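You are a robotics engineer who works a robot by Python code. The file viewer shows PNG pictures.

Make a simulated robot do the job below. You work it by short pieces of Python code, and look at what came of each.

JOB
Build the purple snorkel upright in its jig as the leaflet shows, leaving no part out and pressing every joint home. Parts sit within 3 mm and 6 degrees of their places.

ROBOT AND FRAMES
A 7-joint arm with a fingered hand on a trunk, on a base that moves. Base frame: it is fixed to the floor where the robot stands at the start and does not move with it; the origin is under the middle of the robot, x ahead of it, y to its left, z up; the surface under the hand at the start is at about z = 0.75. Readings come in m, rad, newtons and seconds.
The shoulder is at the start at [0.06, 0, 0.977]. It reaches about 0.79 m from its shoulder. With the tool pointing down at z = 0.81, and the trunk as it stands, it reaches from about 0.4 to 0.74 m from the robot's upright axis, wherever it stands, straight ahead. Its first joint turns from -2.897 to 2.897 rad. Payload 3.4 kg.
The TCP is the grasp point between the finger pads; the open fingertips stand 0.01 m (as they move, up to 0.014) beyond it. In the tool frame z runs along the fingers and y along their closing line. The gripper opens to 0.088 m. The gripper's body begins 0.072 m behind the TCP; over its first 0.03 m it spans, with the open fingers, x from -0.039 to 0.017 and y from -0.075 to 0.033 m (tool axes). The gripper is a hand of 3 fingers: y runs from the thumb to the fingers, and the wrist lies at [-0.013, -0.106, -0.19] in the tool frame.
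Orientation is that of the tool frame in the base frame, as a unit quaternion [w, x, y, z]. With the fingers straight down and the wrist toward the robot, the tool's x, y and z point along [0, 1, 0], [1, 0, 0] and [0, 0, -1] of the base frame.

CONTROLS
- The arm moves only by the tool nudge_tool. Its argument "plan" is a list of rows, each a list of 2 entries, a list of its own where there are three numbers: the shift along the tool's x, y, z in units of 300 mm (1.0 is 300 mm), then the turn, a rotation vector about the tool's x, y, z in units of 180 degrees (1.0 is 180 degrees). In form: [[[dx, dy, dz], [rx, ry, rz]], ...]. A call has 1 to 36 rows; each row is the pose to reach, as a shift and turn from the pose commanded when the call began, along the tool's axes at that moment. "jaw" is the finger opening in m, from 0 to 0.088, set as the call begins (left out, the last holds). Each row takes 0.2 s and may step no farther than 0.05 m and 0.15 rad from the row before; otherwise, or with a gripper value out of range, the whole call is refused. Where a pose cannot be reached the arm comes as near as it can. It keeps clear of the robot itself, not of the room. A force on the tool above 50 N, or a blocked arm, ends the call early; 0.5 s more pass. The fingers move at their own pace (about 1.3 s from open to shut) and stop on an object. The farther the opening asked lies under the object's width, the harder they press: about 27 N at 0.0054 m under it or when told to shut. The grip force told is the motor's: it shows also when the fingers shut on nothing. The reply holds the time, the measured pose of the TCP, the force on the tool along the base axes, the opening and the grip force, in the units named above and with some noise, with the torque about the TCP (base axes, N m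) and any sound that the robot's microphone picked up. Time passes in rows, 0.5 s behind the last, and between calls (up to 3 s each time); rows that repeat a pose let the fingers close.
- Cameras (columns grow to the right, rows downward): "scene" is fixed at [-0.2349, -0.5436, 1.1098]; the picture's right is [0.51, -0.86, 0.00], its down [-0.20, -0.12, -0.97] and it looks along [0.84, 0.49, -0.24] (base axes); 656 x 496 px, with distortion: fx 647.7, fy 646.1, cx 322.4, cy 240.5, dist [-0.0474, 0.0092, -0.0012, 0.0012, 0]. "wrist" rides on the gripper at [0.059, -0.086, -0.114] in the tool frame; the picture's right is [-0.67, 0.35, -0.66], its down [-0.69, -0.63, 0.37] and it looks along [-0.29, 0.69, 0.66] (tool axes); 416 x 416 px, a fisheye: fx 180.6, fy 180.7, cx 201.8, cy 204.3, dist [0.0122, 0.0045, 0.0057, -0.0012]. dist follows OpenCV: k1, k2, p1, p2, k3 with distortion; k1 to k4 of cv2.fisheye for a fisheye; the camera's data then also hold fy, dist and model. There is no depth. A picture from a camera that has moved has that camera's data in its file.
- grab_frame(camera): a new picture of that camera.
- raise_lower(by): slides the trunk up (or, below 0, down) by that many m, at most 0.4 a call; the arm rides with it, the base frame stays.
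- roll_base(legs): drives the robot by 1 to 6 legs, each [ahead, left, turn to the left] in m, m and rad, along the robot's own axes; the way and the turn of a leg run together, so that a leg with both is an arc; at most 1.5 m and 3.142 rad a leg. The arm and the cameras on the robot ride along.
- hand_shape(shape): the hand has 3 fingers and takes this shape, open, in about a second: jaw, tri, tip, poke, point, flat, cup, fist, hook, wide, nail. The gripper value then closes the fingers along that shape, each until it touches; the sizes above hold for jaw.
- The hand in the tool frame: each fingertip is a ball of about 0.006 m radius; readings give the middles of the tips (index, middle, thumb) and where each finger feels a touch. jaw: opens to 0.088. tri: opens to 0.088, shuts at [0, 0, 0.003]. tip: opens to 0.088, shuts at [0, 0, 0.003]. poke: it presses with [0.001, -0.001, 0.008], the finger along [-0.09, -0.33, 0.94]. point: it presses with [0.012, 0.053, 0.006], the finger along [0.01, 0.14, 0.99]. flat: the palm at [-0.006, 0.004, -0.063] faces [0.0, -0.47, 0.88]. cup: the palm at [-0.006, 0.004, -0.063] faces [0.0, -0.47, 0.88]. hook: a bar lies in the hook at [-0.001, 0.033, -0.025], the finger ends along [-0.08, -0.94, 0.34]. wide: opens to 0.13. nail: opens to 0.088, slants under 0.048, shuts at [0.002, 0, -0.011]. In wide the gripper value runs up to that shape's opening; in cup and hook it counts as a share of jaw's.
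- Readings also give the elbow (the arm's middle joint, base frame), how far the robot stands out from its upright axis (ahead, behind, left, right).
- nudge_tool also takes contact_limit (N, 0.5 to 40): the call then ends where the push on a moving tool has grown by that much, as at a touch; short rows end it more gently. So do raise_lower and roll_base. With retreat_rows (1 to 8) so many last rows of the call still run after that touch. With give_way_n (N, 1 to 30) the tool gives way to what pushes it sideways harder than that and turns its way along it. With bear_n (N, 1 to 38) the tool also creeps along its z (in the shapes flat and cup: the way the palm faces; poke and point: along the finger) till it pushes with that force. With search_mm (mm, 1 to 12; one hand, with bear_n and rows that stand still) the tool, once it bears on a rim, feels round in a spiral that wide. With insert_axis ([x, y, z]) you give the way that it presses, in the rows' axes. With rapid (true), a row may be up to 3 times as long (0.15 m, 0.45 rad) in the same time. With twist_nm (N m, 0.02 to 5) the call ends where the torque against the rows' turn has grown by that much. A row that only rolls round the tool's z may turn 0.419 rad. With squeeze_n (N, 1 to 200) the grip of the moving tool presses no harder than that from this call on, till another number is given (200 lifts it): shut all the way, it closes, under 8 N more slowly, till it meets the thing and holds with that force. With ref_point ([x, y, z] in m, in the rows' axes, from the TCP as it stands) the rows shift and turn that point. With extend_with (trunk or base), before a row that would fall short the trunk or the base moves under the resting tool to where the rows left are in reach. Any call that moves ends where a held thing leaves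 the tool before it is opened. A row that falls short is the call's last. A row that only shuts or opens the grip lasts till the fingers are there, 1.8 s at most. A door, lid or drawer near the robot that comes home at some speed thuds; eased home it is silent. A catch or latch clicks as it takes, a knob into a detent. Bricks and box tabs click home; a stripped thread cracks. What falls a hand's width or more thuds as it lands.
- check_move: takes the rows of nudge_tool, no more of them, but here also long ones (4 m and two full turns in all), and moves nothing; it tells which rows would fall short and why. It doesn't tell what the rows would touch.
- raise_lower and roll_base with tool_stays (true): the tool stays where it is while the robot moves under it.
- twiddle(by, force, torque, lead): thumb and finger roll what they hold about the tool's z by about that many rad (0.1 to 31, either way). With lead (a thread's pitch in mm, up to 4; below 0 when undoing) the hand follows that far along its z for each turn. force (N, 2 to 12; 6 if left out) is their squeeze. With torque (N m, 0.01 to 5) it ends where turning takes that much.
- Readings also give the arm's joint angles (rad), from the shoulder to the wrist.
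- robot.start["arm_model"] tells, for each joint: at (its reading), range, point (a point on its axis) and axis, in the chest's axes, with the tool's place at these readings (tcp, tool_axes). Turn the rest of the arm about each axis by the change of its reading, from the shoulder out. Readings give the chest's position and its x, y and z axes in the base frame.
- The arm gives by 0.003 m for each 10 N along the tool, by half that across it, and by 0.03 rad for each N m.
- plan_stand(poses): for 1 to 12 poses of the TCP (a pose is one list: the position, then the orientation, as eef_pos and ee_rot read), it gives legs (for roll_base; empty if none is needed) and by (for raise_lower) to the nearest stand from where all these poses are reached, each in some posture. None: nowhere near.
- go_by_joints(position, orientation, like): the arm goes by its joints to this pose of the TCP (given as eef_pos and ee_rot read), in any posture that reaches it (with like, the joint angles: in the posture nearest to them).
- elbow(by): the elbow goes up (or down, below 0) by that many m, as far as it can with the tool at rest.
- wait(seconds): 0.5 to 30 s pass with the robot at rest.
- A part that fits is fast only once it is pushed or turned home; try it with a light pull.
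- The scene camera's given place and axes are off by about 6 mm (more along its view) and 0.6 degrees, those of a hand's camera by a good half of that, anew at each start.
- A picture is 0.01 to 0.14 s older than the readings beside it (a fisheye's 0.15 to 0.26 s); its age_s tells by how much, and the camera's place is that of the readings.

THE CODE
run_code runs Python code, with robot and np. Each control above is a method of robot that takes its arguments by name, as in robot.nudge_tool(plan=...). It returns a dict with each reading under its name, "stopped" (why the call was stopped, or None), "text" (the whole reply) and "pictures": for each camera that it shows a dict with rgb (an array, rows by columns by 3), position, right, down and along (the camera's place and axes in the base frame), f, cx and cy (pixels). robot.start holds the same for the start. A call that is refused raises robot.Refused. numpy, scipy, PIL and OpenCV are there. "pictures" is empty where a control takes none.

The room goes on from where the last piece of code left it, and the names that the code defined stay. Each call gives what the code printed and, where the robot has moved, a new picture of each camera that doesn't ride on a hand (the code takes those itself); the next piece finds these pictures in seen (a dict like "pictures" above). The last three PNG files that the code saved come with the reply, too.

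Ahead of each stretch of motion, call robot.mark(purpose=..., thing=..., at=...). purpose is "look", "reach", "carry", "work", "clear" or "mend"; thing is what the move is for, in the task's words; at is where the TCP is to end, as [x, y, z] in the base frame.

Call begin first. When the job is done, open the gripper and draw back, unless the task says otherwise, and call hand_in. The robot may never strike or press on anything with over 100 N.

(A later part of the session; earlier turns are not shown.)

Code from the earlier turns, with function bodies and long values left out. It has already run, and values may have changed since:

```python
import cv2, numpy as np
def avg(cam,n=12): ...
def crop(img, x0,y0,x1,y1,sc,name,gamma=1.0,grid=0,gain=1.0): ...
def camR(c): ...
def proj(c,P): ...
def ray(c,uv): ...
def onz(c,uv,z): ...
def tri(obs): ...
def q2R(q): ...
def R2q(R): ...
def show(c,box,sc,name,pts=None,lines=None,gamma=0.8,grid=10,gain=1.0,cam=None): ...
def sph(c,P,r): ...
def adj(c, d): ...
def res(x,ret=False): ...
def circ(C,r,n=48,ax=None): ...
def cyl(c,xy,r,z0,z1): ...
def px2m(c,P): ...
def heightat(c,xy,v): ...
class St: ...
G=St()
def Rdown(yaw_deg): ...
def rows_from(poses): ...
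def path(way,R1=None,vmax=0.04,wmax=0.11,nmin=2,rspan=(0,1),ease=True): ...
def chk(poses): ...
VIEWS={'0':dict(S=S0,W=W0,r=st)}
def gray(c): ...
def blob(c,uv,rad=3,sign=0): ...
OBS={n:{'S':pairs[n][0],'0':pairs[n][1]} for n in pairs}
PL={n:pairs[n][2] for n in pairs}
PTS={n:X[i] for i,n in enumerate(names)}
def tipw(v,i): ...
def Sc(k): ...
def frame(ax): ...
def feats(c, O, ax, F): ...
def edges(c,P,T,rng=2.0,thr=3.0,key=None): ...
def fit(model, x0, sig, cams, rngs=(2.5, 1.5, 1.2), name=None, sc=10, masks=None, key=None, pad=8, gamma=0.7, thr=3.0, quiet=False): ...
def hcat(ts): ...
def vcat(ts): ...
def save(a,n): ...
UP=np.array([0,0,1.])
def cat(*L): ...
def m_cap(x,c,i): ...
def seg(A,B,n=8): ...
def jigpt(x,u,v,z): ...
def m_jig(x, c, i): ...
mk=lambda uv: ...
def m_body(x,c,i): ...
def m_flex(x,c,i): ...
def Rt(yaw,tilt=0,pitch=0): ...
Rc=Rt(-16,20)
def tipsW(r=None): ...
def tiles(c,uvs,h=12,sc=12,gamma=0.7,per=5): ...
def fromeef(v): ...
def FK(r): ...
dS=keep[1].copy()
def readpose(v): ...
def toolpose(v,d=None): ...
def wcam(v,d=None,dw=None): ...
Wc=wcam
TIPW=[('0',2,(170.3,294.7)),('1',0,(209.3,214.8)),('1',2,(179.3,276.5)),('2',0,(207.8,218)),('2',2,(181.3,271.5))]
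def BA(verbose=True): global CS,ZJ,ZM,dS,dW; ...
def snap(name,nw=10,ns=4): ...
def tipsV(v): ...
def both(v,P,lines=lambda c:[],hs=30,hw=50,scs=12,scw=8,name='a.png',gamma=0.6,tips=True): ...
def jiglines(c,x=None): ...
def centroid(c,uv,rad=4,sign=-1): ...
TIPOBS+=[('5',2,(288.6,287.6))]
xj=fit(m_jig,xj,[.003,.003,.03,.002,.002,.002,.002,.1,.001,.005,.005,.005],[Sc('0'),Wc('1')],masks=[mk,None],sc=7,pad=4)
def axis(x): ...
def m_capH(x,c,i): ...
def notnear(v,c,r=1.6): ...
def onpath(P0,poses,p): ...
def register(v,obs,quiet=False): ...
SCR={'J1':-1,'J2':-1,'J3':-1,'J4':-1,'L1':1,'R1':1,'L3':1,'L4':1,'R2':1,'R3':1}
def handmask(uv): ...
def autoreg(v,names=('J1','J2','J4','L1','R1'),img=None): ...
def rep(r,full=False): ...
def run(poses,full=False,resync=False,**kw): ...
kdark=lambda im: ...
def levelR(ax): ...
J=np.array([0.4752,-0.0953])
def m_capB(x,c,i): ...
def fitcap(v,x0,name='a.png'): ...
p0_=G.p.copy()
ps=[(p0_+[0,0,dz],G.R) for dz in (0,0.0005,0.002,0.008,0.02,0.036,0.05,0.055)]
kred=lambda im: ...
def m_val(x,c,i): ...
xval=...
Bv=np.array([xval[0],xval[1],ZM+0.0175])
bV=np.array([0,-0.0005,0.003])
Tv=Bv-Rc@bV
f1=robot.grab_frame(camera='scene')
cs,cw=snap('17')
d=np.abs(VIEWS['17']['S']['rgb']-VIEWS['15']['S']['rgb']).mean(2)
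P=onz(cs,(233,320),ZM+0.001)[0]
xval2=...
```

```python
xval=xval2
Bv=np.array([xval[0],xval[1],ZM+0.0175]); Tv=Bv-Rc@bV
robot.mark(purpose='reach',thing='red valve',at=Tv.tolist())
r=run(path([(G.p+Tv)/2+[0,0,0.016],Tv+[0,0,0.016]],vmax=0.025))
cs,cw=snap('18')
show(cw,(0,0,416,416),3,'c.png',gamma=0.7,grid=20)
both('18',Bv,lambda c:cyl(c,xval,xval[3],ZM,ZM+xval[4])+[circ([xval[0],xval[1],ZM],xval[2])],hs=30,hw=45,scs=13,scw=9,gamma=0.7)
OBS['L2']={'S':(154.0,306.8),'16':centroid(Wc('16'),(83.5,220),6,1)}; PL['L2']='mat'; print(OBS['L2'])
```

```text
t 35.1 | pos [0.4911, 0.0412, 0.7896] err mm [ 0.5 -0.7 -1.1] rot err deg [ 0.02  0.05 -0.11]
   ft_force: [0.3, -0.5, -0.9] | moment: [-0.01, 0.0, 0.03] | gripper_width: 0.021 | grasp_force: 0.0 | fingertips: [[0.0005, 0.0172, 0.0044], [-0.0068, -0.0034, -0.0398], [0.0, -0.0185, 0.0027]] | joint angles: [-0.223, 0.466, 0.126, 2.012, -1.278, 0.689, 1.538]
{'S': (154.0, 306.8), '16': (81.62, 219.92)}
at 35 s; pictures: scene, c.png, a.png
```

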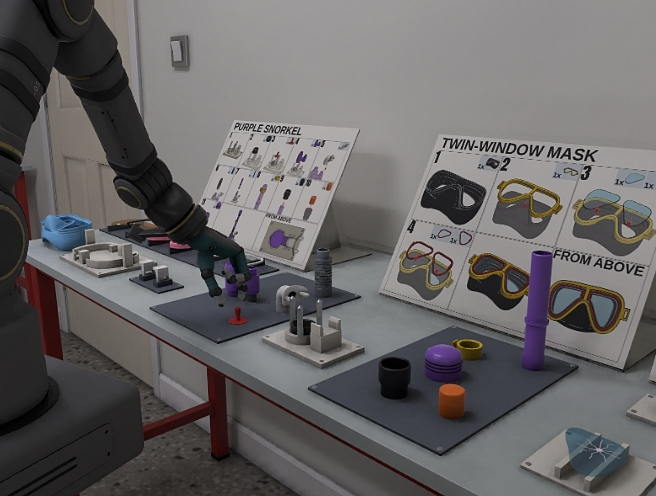

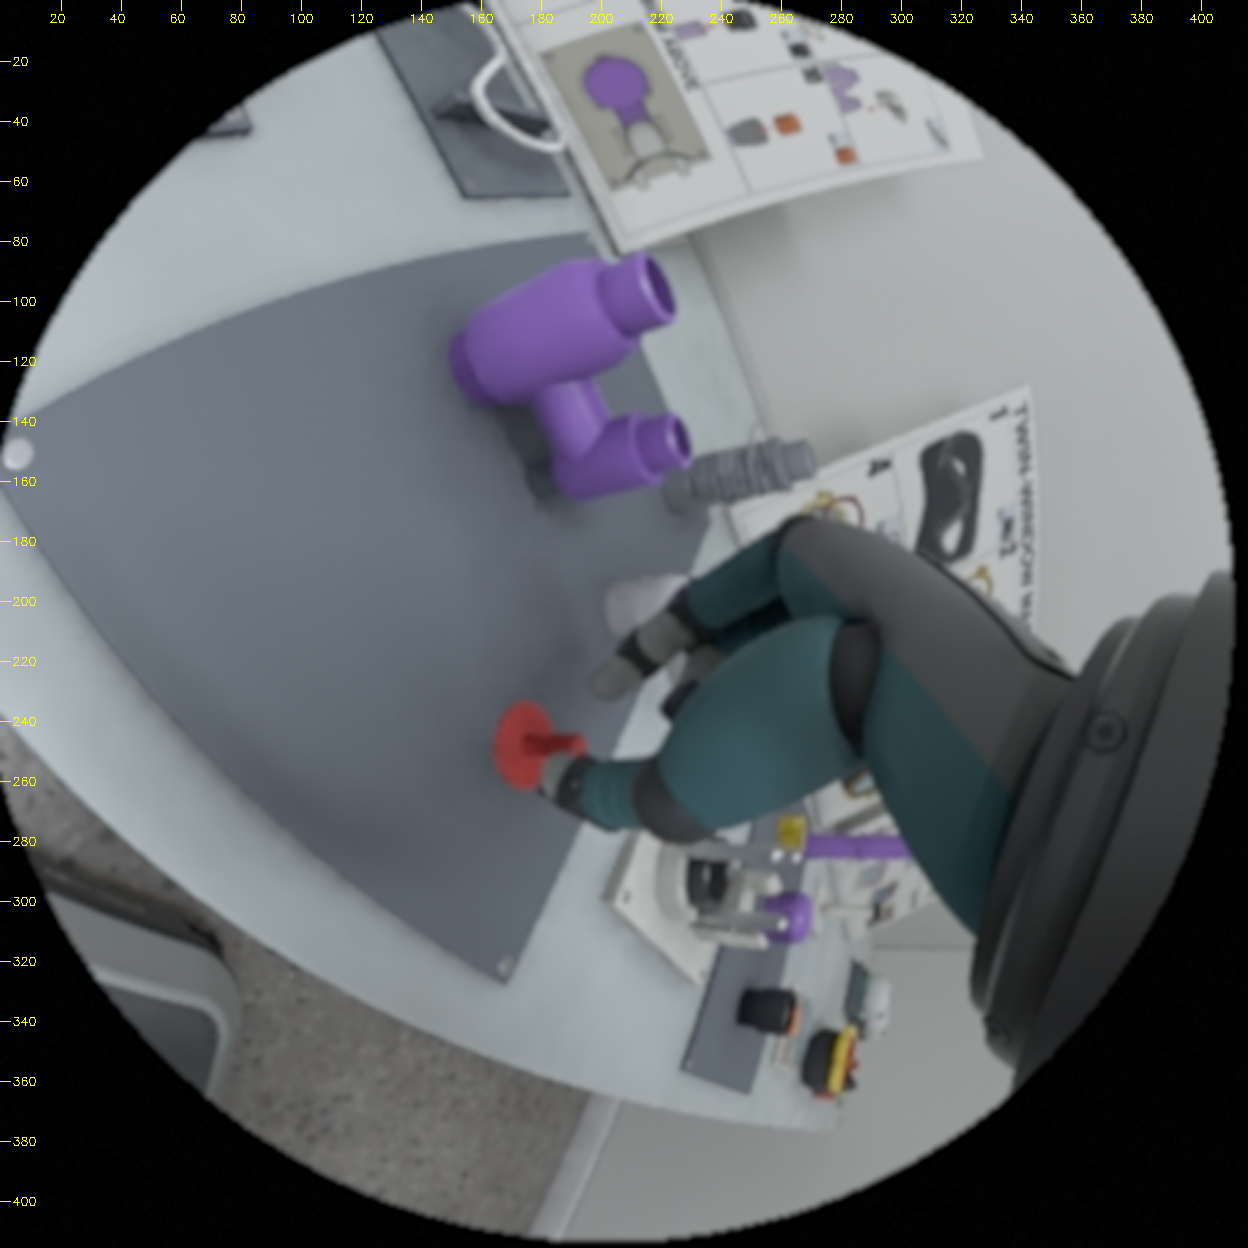

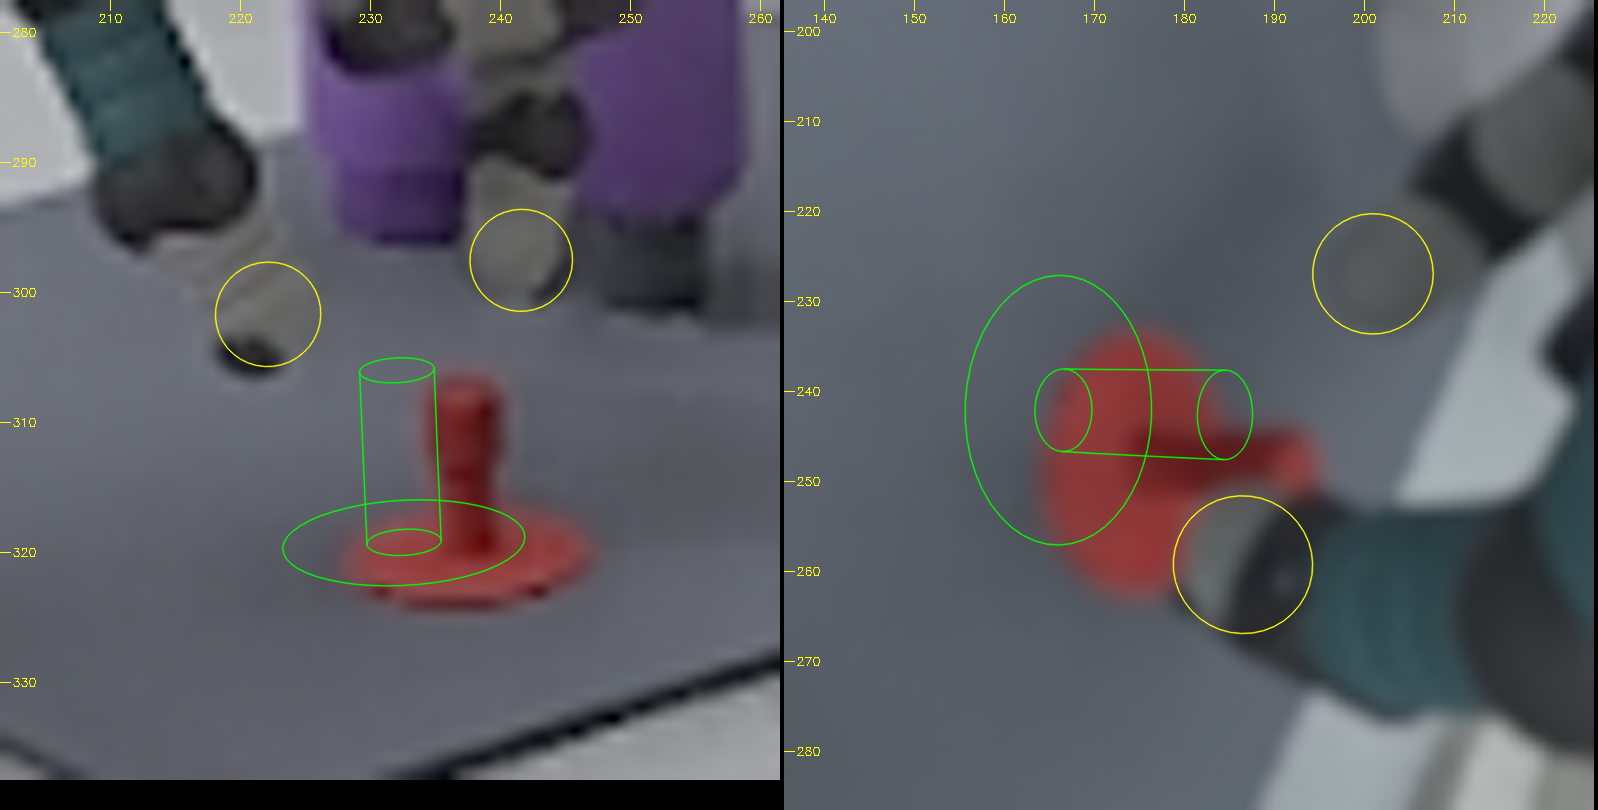

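```python
OBS['L2']={'S':(154.0,306.8),'16':(83.4,219.9),'18':(6.2,150.6)}
cw=Wc('18')
g={n:proj(cw,PTS[n])[0] for n in ['J1','L1','R1','Lc3','mk3','lf3','lf1','bt','bb','Mc2']}
g['L2']=(7,150.6)
save(tiles(cw,g,h=10,sc=12,per=6),'b.png')
cw=Wc('16')
g={n:proj(cw,PTS[n])[0] for n in ['J1','L1','R1','Lc3','mk3','lf3','lf1','bt','Mc2']}
g['L2']=(83.4,219.9)
save(tiles(cw,g,h=10,sc=12,per=6),'c.png')
cs2=adj(avg('scene',3),dS); print(np.abs(cs2['rgb']-VIEWS['18']['S']['rgb'])[300:330,220:255].max())
def m_val(x,c,i):
    F=[('near',x[2],0.0005,85),('sideL' if i else 'side',x[3],x[4]-0.007,x[4]-0.002),('far',x[3],x[4])]
    if i: F+=[('all',x[2],0.001)]
    return feats(c,np.array([x[0],x[1],ZM]),UP,F)
xval=fit(m_val,[0.488,0.031,0.0142,0.0042,0.0213],[.005,.005,.0002,.0002,.0003],[Sc('18')],sc=12,key=kred,name='a.png',rngs=(3,2,1.2))
```

```text
2.0833359
x [0.4886 0.0307 0.0141 0.0042 0.0212] 
  sd mm [0.43 0.36 0.23 0.12 0.22]
at 35 s; pictures: b.png, c.png, a.png
```

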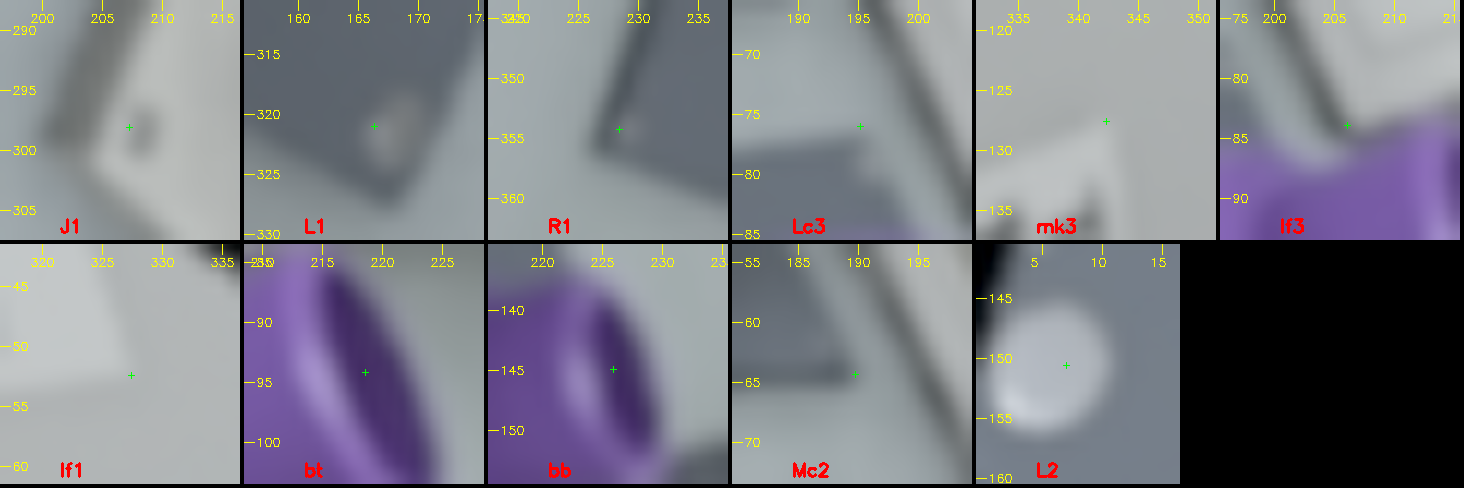

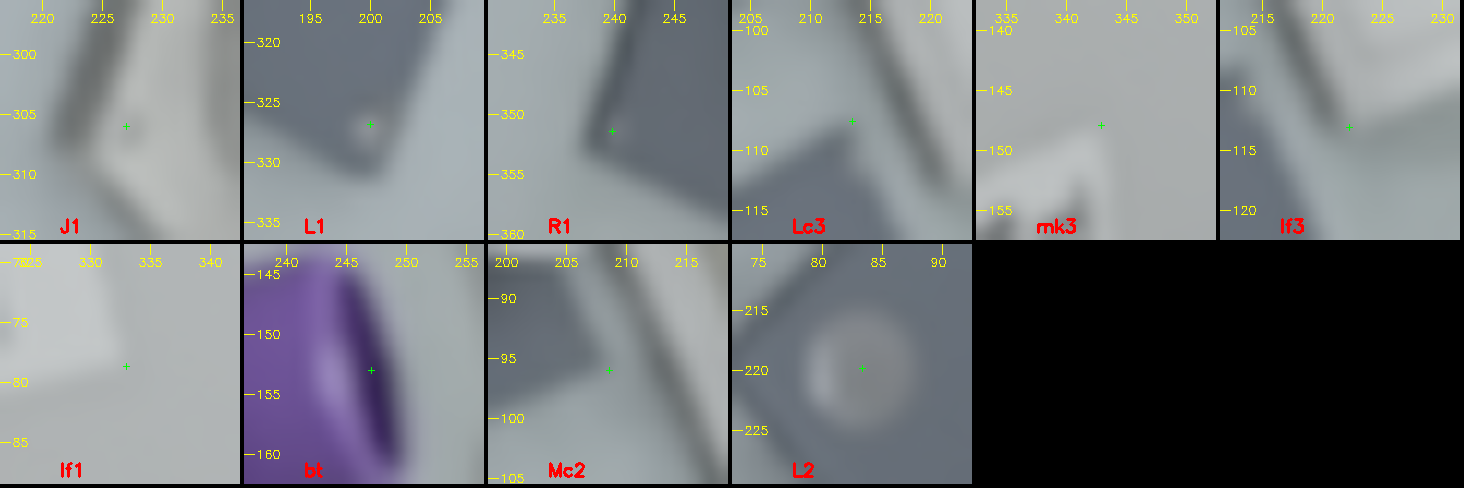

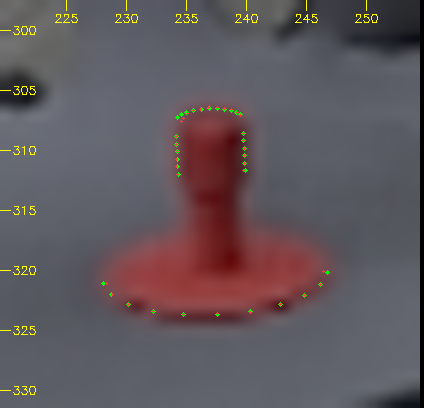

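```python
OBS['L2']={'S':(154.0,306.8),'16':(83.3,220.0),'18':(5.4,150.8)}
for n,uv in {'J1':(208.3,298.5),'L1':(167.8,321.4),'R1':(229.2,354.5),'mk3':(343,128),'lf1':(327.3,52.5),'bt':(219.5,94.3),'bb':(227,145),'Lc3':(195.5,76.7)}.items(): OBS[n]['18']=uv
for n,uv in {'J1':(227.5,306.3),'L1':(200,327.2),'mk3':(343.3,148.6),'lf1':(332.7,78.7),'bt':(247.4,153),'Lc3':(213.3,108.2),'Mc2':(208.5,96)}.items(): OBS[n]['16']=uv
TIPOBS+=[('16',0,(209.4,289.9)),('16',2,(189.6,294.2)),('18',0,(241.6,297.5)),('18',2,(221.6,302))]
TIPW+=[('16',0,(202,227.3)),('16',2,(186.8,258.6)),('18',0,(202,227.3))]
OBS.pop('valt'); OBS.pop('capt')
OBS['valt']={'S':(201,310.5),'0':(59.3,124.5),'1':(20.3,190.2)}
OBS['capt']={'S':(278.2,279.3),'1':(96.7,134.5),'2':(170.3,236.2)}
BA(False)
cs,cw=Sc('18'),Wc('18')
xval=fit(m_val,[0.4886,0.0307,0.0141,0.0042,0.0213],[.005,.005,.0003,.0002,.0003],[cs,cw],masks=[None,lambda uv:(np.hypot(uv[:,0]-187,uv[:,1]-259)>11)&~((uv[:,0]>178)&(uv[:,0]<186)&(uv[:,1]>243)&(uv[:,1]<253))],sc=12,key=kred,name='a.png',rngs=(3,2,1.2))
p,R=toolpose('18'); print(p,G.p,tipsV('18'))
xj=fit(m_jig,xj,[.003,.003,.03,.002,.002,.002,.002,.1,.001,.005,.005,.005],[Sc('0'),Wc('1')],masks=[mk,None],sc=7,pad=4)
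```

```text
dS [ 0.0079  0.0033 -0.0028  0.004   0.0087 -0.0016] dW [-0.0008 -0.002   0.0061  0.0008  0.0024  0.0017] zm,zj 0.754436783199188 0.7589731560096049 cost 66.80570868580729
{'0': array([-0.0005, -0.0005, -0.0001, -0.0013, -0.0017, -0.0004]), '1': array([ 0.0006,  0.0009,  0.0002, -0.0002, -0.0002, -0.0001]), '2': array([-0.0011, -0.0014,  0.0027, -0.0015,  0.0041, -0.0022]), '5': array([ 0.0008,  0.0005, -0.0009,  0.0018, -0.0004,  0.0003]), '6': array([-0.0001, -0.0001, -0.001 ,  0.0019, -0.0016, -0.0007]), '7': array([-0.0001,  0.0001, -0.0007,  0.0017, -0.0021, -0.0021]), '8': array([-0.0003,  0.0005, -0.0002,  0.0004, -0.0007, -0.0003]), '9': array([-0.001 , -0.0005, -0.0001,  0.    ,  0.0003, -0.0007]), '10': array([ 0.0004,  0.0017, -0.001 ,  0.0015, -0.002 , -0.0006]), '11': array([ 0.0003,  0.0007, -0.0006,  0.001 , -0.0022, -0.0007]), '12': array([ 0.0004, -0.0003, -0.0008,  0.0007, -0.0019, -0.0012]), '13': array([-0.0004,  0.001 , -0.0001,  0.0005, -0.0005,  0.0003]), '14': array([-0.0001,  0.0006, -0.0012,  0.0016, -0.0015, -0.002 ]), '15': array([ 0.0009,  0.0004, -0.0003, -0.0002,  0.0003,  0.0002]), '16': array([-0.    , -0.0002,  0.0002,  0.0003, -0.0005,  0.0012]), '18': array([ 0.    ,  0.0004, -0.0004,  0.001 , -0.0008, -0.0004])}
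[[0.3, 0.6], [-0.6, -0.3], [0.8, -0.7], [-0.4, 0.9], [-0.8, -0.3], [0.3, -0.5], [0.6, -1.3], [0.6, -2.0], [1.0, -1.3], [0.4, 0.1], [0.1, 0.2], [0.4, -0.2], [-0.3, 0.3], [0.2, -0.0]] [[0.9, 0.0], [-1.3, 0.7], [-0.5, -0.1], [-0.1, 0.3], [-0.3, -0.1], [-0.8, -0.4], [-0.0, 0.7], [-0.8, -0.4]]
sd [0.0023 0.0011 0.0021 0.0012 0.0025 0.0017 0.0004 0.0005 0.0006 0.0025 0.002  0.0019 0.0006 0.0006]
x [0.4887 0.0303 0.014  0.0042 0.0215] 
  sd mm [0.1  0.13 0.1  0.11 0.16]
[0.4914 0.0423 0.7888] [0.4906 0.0419 0.7907] [[0.5076 0.0366 0.7845]
 [0.4901 0.0501 0.8286]
 [0.4733 0.0466 0.7863]]
x [ 0.475  -0.0956 -1.8506  0.0185  0.0262  0.7691  0.0226  0.9042  0.0039 -0.0442  0.0812  0.0402] 
  sd mm [ 0.15  0.14  4.63  0.14  0.29  0.27  0.16 11.28  0.11  0.25  0.35  0.19]
at 35 s; pictures: a.png
```

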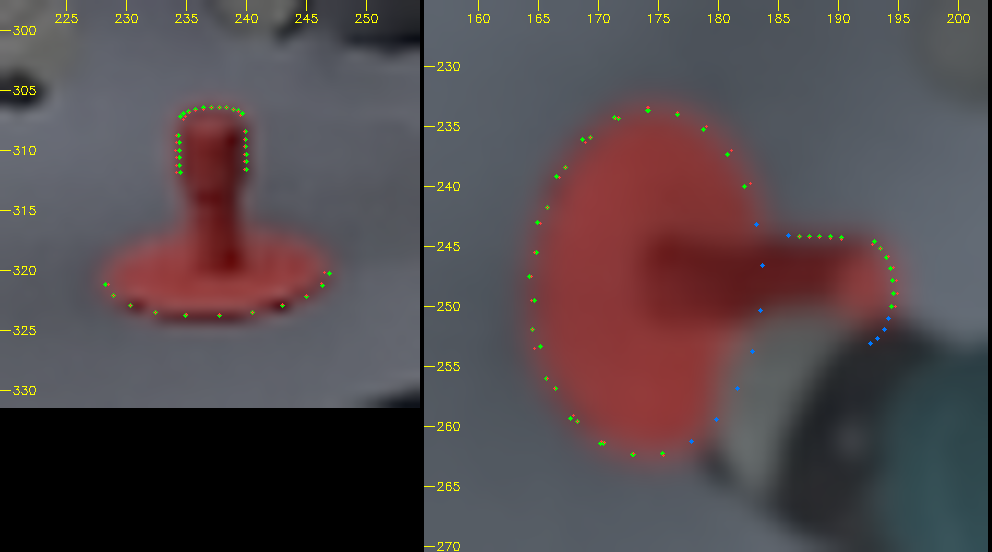

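```python
Bv=np.array([xval[0],xval[1],ZM+0.018])
d=Bv-tipsV('18')[[0,2]].mean(0)
robot.mark(purpose='reach',thing='red valve',at=(G.p+d).tolist())
r=run(path([G.p+d*[0.8,0.8,0.35],G.p+d],vmax=0.008))
cs,cw=snap('19')
obs=autoreg('19',names=('L1','J1','L2','R1'),img='b.png') if SCR.setdefault('L2',1) else None
both('19',Bv,lambda c:cyl(c,xval,xval[3],ZM,ZM+xval[4])+[circ([xval[0],xval[1],ZM],xval[2])],hs=25,hw=35,scs=16,scw=12,gamma=0.7)
p,R=toolpose('19'); print(p,G.p,tipsV('19'),R.T@(Bv-p))
```

```text
t 36.2 | pos [0.4891, 0.0304, 0.7758] err mm [ 0.3 -0.1 -2. ] rot err deg [ 0.02  0.05 -0.11]
   ft_force: [0.8, 0.3, 0.5] | moment: [-0.02, 0.02, -0.01] | gripper_width: 0.021 | grasp_force: 0.1 | fingertips: [[0.0005, 0.0172, 0.0044], [-0.0068, -0.0034, -0.0398], [0.0, -0.0185, 0.0027]] | joint angles: [-0.22, 0.485, 0.098, 2.037, -1.339, 0.654, 1.593]
[0.489  0.0305 0.7759] [0.4888 0.0305 0.7778] [[0.5053 0.0247 0.7715]
 [0.4879 0.0383 0.8156]
 [0.471  0.0347 0.7734]] [ 0.0009 -0.0002  0.0033]
at 36 s; pictures: scene, a.png
```

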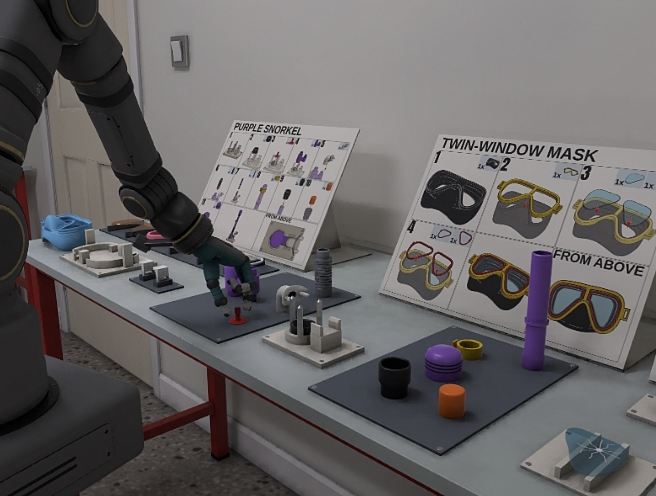

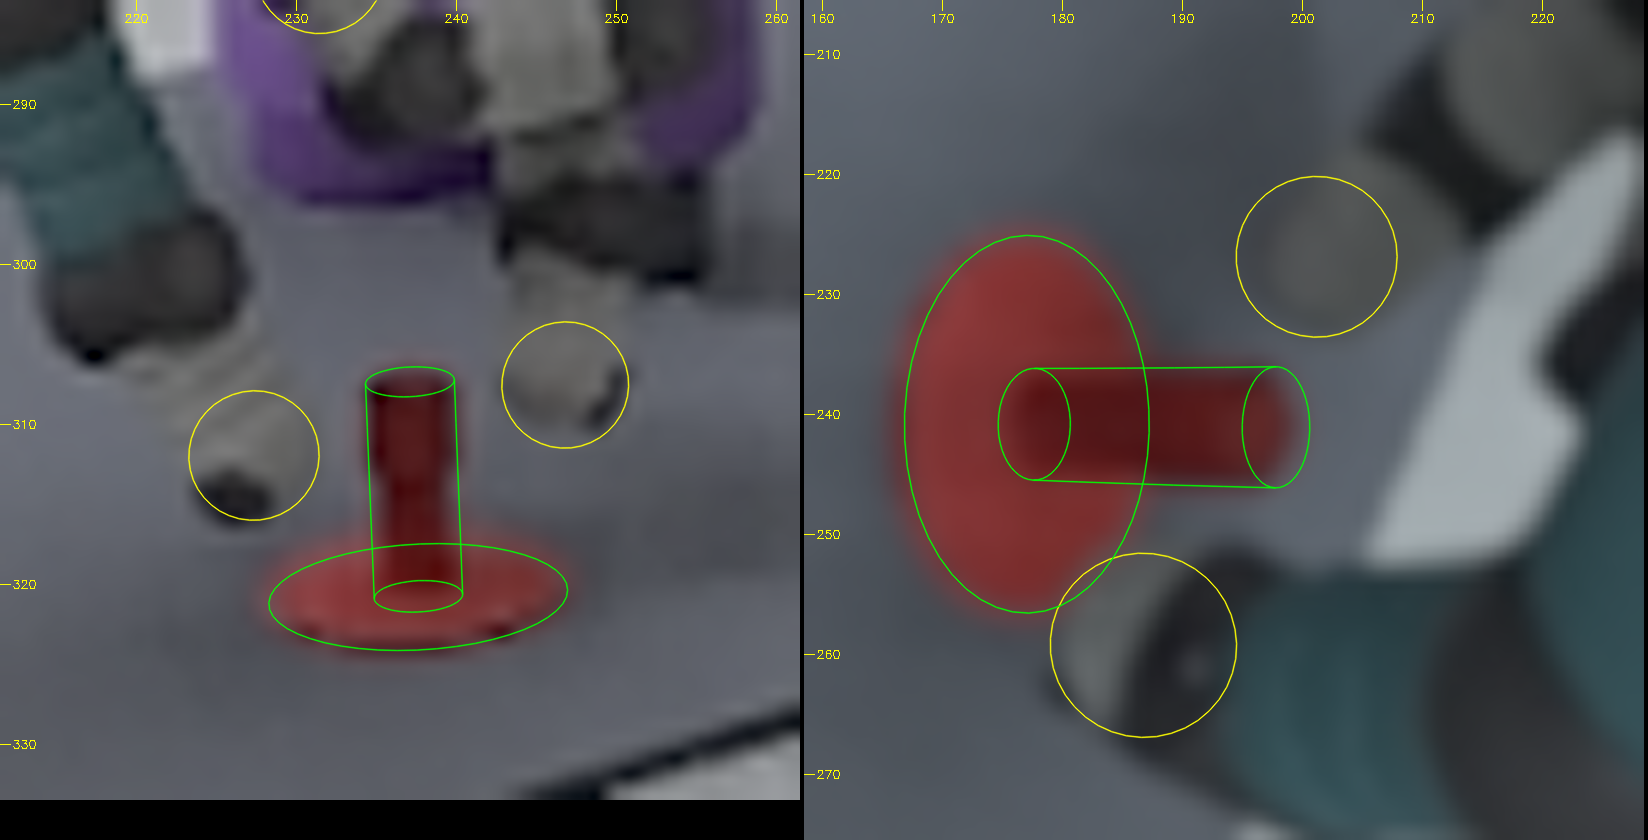

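```python
robot.mark(purpose='reach',thing='red valve',at=G.p.tolist())
r=run([(G.p+[0.0001,0.0003,0],G.R)]*3,jaw=0.0,squeeze_n=5)
ok=r.get('touch') and r['touch'][0] is not None and r['touch'][2] is not None and r['gripper_width']>0.003
if not ok and r['gripper_width']>0.007:
    r=run([(G.p,G.R)]*2); ok=r.get('touch') and r['touch'][0] is not None and r['touch'][2] is not None
if ok:
    J=np.array([0.4751,-0.0955]); Tj=np.array([J[0],J[1],0.808])-Rc@bV
    robot.mark(purpose='carry',thing='red valve',at=(Tj+[0,0,-0.021]).tolist())
    r=run(path([G.p+[-0.001,-0.008,0.04],[0.482,-0.035,0.852],Tj+[0,0.002,0.036],Tj+[0,0,0.02],Tj],vmax=0.035))
    cs,cw=snap('20'); autoreg('20')
    both('20',[J[0],J[1],0.79],lambda c:cyl(c,J,0.014,0.79,0.7915)[0:1]+[circ([J[0],J[1],ZJ+0.021],0.0145)],hs=30,hw=45,scs=13,scw=9,gamma=0.6)
```

```text
t 37.9 | pos [0.489, 0.0304, 0.7756] err mm [ 0.1 -0.4 -2.2] rot err deg [ 0.02  0.05 -0.11]
   ft_force: [-0.7, -0.6, -0.2] | mean force: [-0.2, 0.3, -0.2] | moment: [0.0, 0.01, -0.01] | gripper_width: 0.0026 | grasp_force: 4.8 | fingertips: [[0.001, 0.0057, 0.0037], [-0.0073, -0.0029, -0.045], [0.0008, -0.0109, 0.003]] | touch: [[0.0014, 0.0024, 0.0037], -, [-0.0004, -0.0058, 0.0028]] | joint angles: [-0.22, 0.485, 0.098, 2.037, -1.34, 0.654, 1.595]
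at 38 s; pictures: scene
```

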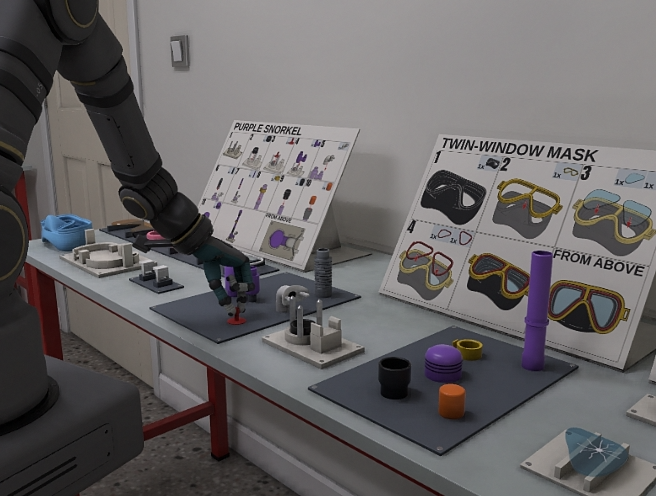

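```python
cs,cw=snap('20')
def m_valH(x,c,i):
    F=[('near',0.014,0.0005,85),('far',0.014,0.001,85)]
    F+=[('side',0.0034,0.005,0.010,4)]
    return feats(c,x[:3],axis(x),F)
def fitval(v,x0,name='a.png',rngs=(2.5,1.5,1.0)):
    cs,cw=Sc(v),Wc(v)
    x=fit(m_valH,x0,[.003,.003,.003,.2,.2],[cs,cw],masks=[notnear(v,cs,1.2),notnear(v,cw,1.25)],sc=16,name=name,rngs=rngs,pad=14,key=kred,thr=5)
    p,R=toolpose(v); tp=tipsV(v)
    print('tool',p,'tilt',np.degrees(x[3:]),'tips mid',tp[[0,2]].mean(0),'knob in tool',R.T@(x[:3]+0.018*axis(x)-p)); return x
xv=fitval('20',[xval[0],xval[1],ZM,0,0])
```

```text
x [ 0.4864  0.0309  0.755  -0.0023 -0.0017] 
  sd mm [ 0.14  0.17  0.13 12.05 13.19]
tool [0.4889 0.0305 0.7757] tilt [-0.1345 -0.0962] tips mid [0.4863 0.0309 0.7722] knob in tool [ 0.0006 -0.0025  0.0026]
at 38 s; pictures: a.png
```

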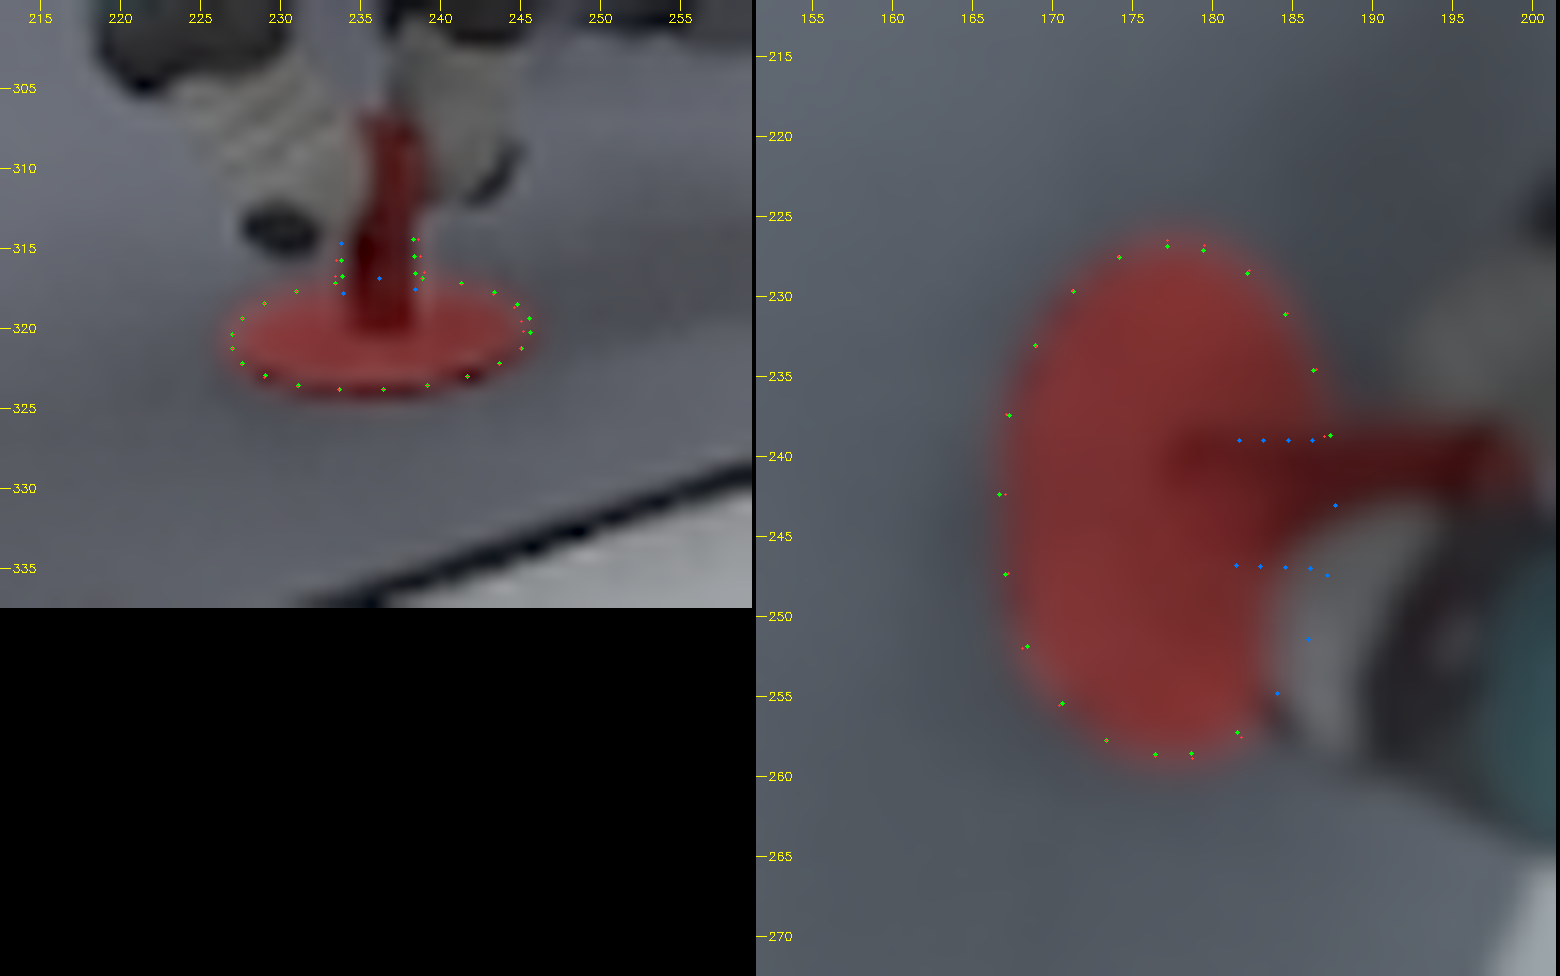

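```python
bV=np.array([0.0006,-0.0025,0.0026])
J=np.array([0.4751,-0.0955]); Tj=np.array([J[0],J[1],0.808])-Rc@bV
robot.mark(purpose='carry',thing='red valve',at=(Tj+[0,0,-0.021]).tolist())
r=run(path([G.p+[-0.001,-0.008,0.04],[0.483,-0.035,0.852],Tj+[0,0.002,0.038],Tj+[0,0,0.02],Tj],vmax=0.035))
cs,cw=snap('21'); autoreg('21')
xv=fitval('21',[J[0],J[1],0.79,0,0],'b.png')
both('21',[J[0],J[1],0.79],lambda c:[circ(xv[:3],0.014,ax=axis(xv)),circ([J[0],J[1],ZJ+0.021],0.0145)],hs=30,hw=45,scs=13,scw=9,gamma=0.6,tips=False)
```

```text
t 40.4 | pos [0.4777, -0.0959, 0.8085] err mm [ 0.1 -0.  -2.1] rot err deg [ 0.11  0.11 -0.12]
   ft_force: [0.7, 0.8, 0.0] | moment: [0.01, 0.03, 0.05] | gripper_width: 0.0 | grasp_force: 5.2 | fingertips: [[0.001, 0.0057, 0.0037], [-0.0073, -0.0019, -0.0465], [0.0011, -0.0097, 0.0026]] | touch: [[0.0005, 0.0033, 0.0042], -, [0.0007, -0.0058, 0.0029]] | joint angles: [0.0, 0.312, -0.054, 2.162, -1.415, 0.403, 1.393]
reg 21 d mm [0.  0.1 1.5] deg [0.   0.03 0.01] {'J1': (0.1, -0.1), 'J2': (0.1, 0.2), 'J4': (-0.1, -0.0), 'L1': (-0.0, 0.0), 'R1': (-0.1, -0.0)}
x [ 0.4742 -0.0957  0.7873  0.0335 -0.0222] 
  sd mm [ 0.17  0.19  0.16 14.48 14.21]
tool [ 0.4773 -0.0962  0.8094] tilt [ 1.9166 -1.2707] tips mid [ 0.4753 -0.0957  0.8061] knob in tool [ 0.0009 -0.0024  0.0041]
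at 40 s; pictures: scene, b.png, a.png
```

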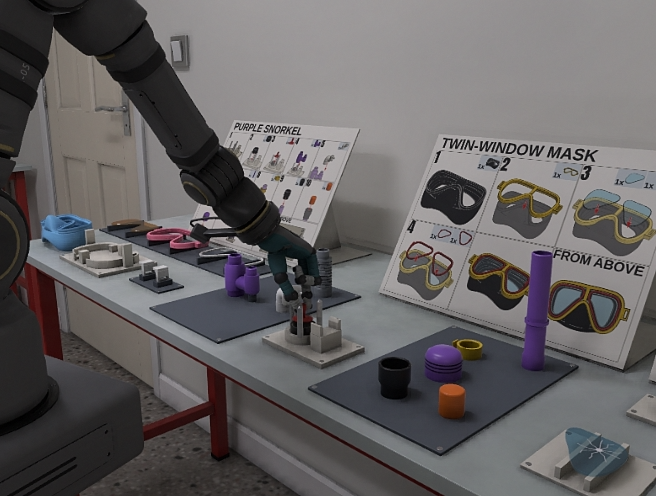

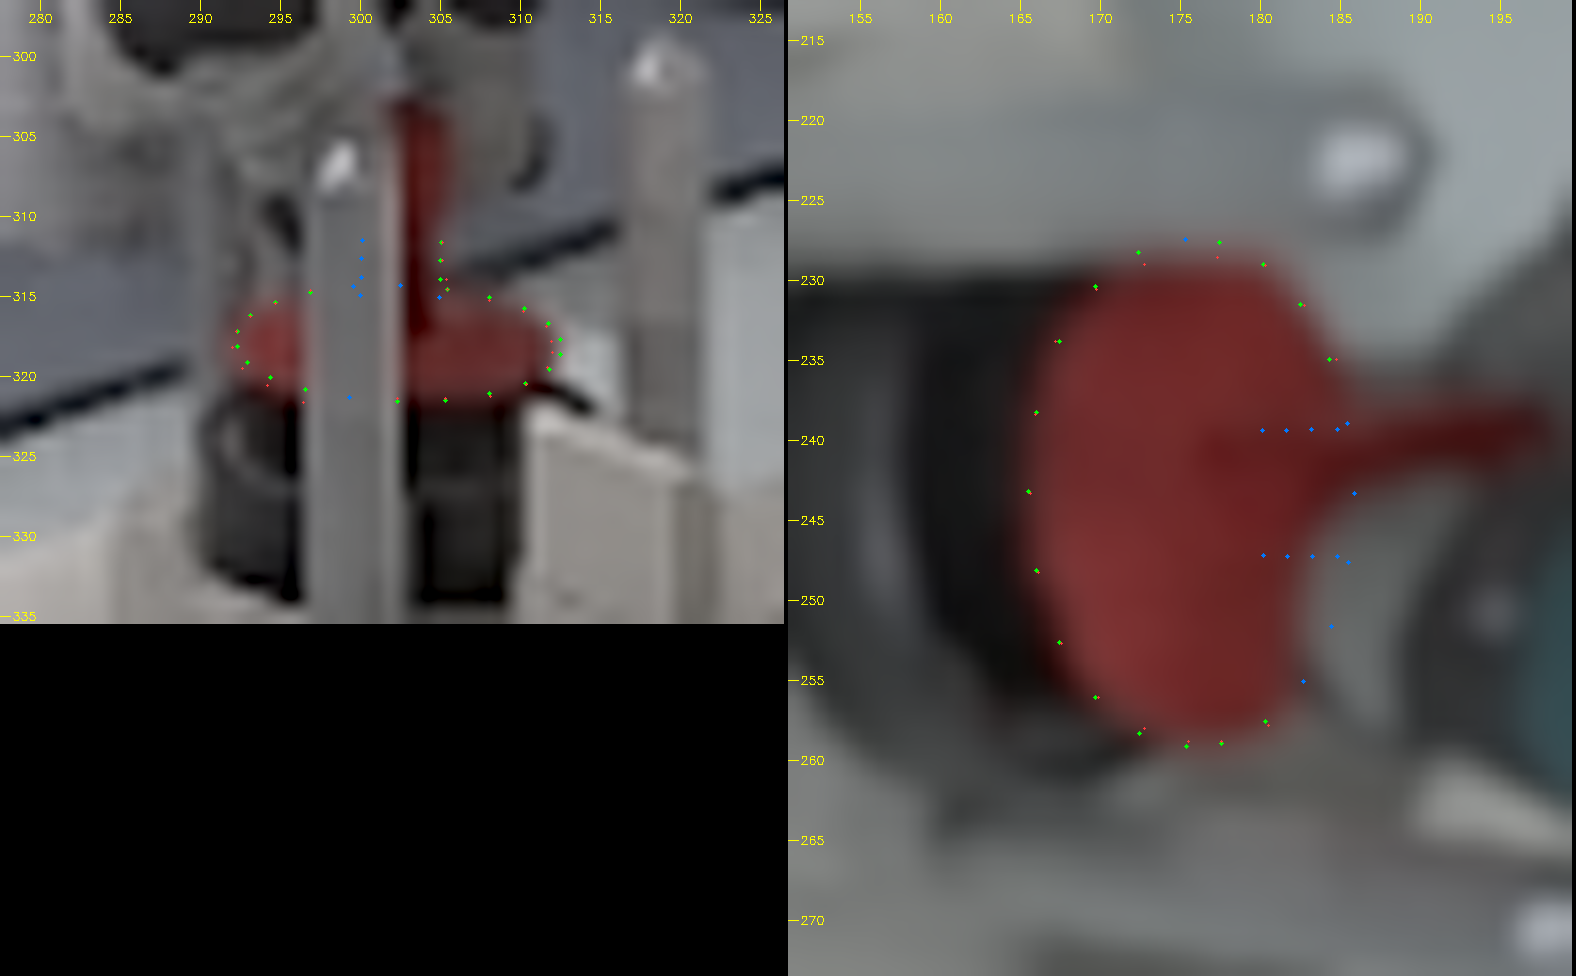

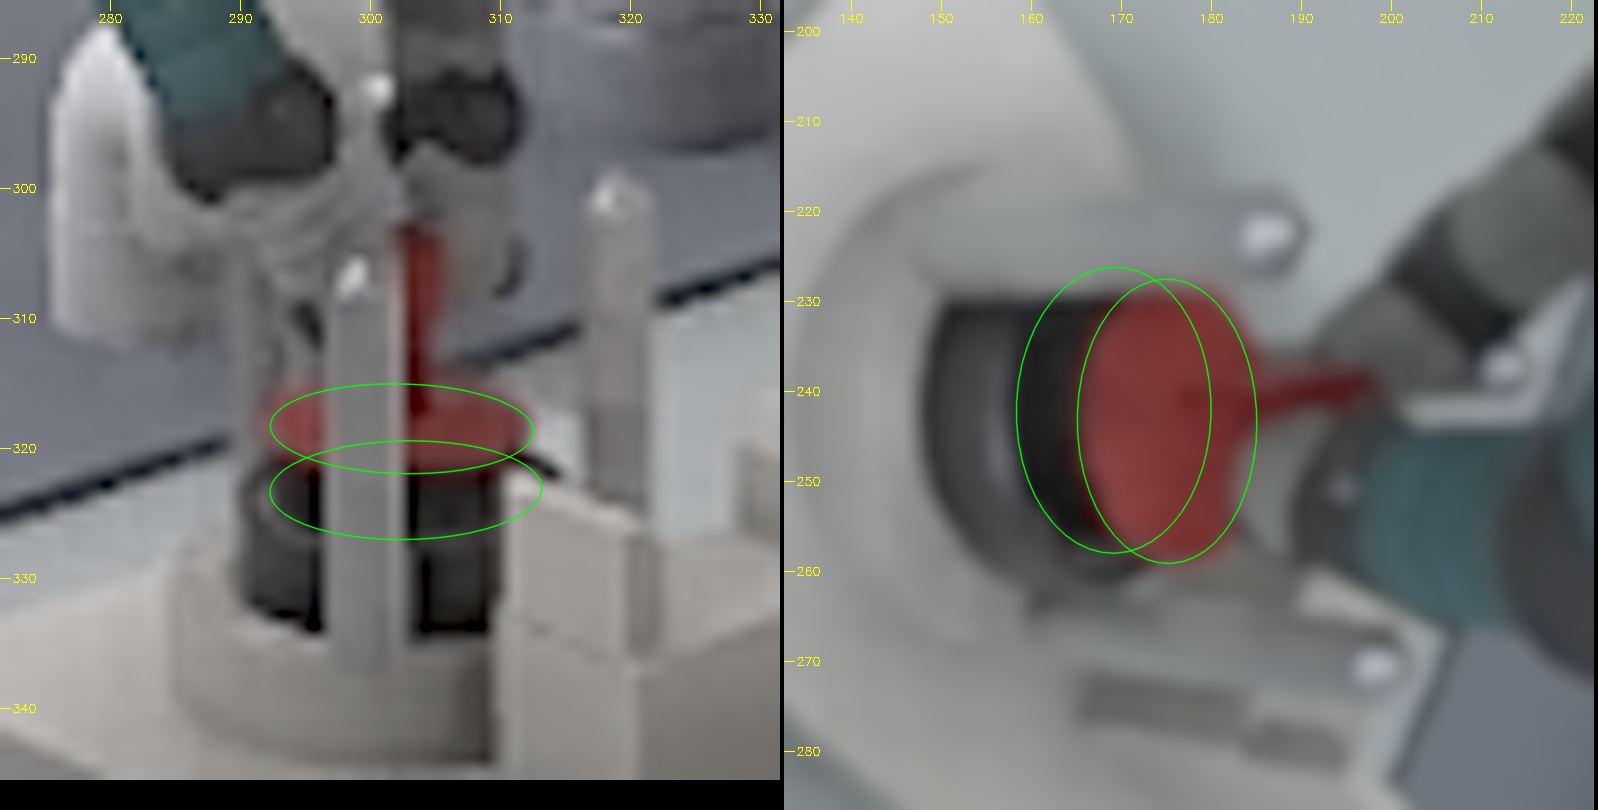

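```python
autoreg('15')
def m_capJ(x,c,i):
    O=np.array([x[0],x[1],ZJ])
    if i==0: return feats(c,O,UP,[('far',0.0171,x[2],75),('sideL',0.0171,0.012,0.018,4)])
    if i==1: return feats(c,O,UP,[('all',x[3],x[2])])
    return feats(c,O,UP,[('near',x[3],x[2],60)])
xc=fit(m_capJ,[J[0],J[1],0.0208,0.0148],[.001,.001,.001,.001],[Sc('15'),Wc('15'),Wc('21')],masks=[lambda uv:(uv[:,0]<296)|((uv[:,0]>303.5)&(uv[:,1]<322)),lambda uv:(uv[:,1]>250)&(uv[:,0]<171),lambda uv:uv[:,1]>232],sc=14,name='a.png',rngs=(1.5,1,1),gamma=0.5)
```

```text
reg 15 d mm [ 0.9  0.1 -0. ] deg [-0.02  0.02  0.  ] {'J1': (-0.0, -0.1), 'J2': (-0.3, -0.0), 'J4': (0.0, 0.0), 'L1': (0.0, -0.0), 'R1': (0.3, 0.0)}
x [ 0.4749 -0.0949  0.0211  0.015 ] 
  sd mm [0.33 0.24 0.22 0.3 ]
at 40 s; pictures: a.png
```

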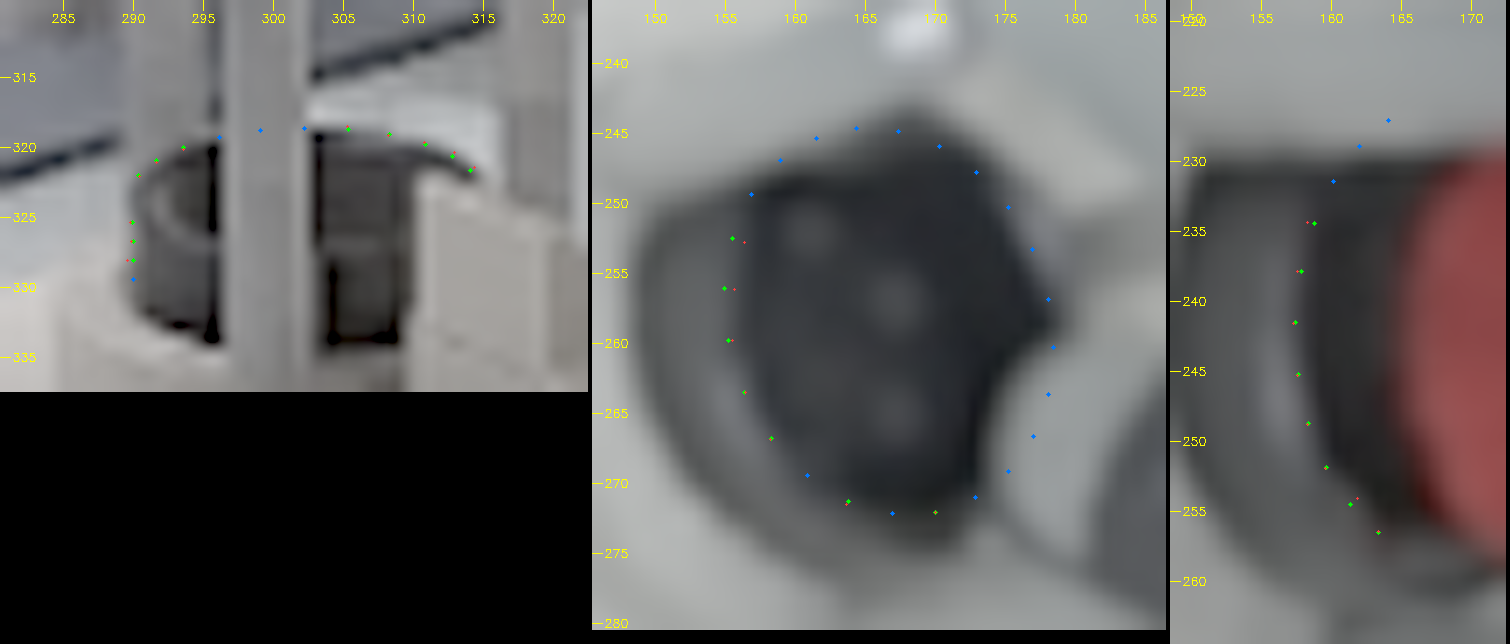

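```python
p1=G.p+[0.0008,0.0008,-0.003]
robot.mark(purpose='carry',thing='red valve',at=(p1+[0,0,-0.02]).tolist())
ps=[(p1+[0,0,-dz],G.R) for dz in np.linspace(0,0.021,8)]
r=run(ps,contact_limit=2.5)
cs,cw=snap('22'); autoreg('22')
p,R=toolpose('22'); print(p,tipsV('22'))
kb=p+R@[0.0009,-0.0024,0.0041]
both('22',[J[0],J[1],0.785],lambda c:[circ(kb-[0,0,0.018],0.014),circ([J[0],J[1],ZJ+0.021],0.0148)],hs=30,hw=45,scs=13,scw=9,gamma=0.6,tips=False)
```

```text
t 42.8 | pos [0.4781, -0.0953, 0.7871] err mm [-0.3 -0.2  0. ] rot err deg [ 0.02  0.05 -0.11]
   ft_force: [0.7, -0.1, 0.3] | moment: [-0.05, -0.02, 0.01] | gripper_width: 0.0013 | grasp_force: 4.7 | fingertips: [[0.001, 0.0057, 0.0037], [-0.0073, -0.0019, -0.0465], [0.0003, -0.0095, 0.0021]] | touch: [[0.0009, 0.0035, 0.0037], -, [0.0, -0.0068, 0.0022]] | joint angles: [-0.026, 0.377, -0.075, 2.162, -1.559, 0.394, 1.56] | stopped in row 8: the force on the tool changed by as much as was asked; the commanded pose now lies on the row's line, as far along as the tool got
reg 22 d mm [-0.5 -0.1  0. ] deg [-0.02 -0.   -0.07] {'J1': (-0.1, -0.1), 'J2': (-0.1, 0.2), 'J4': (0.1, -0.0), 'L1': (0.1, 0.0), 'R1': (0.1, 0.0)}
[ 0.4779 -0.0945  0.787 ] [[ 0.4833 -0.0964  0.7832]
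 [ 0.4786 -0.0853  0.8332]
 [ 0.4686 -0.0923  0.7849]]
at 43 s; pictures: scene, a.png
```

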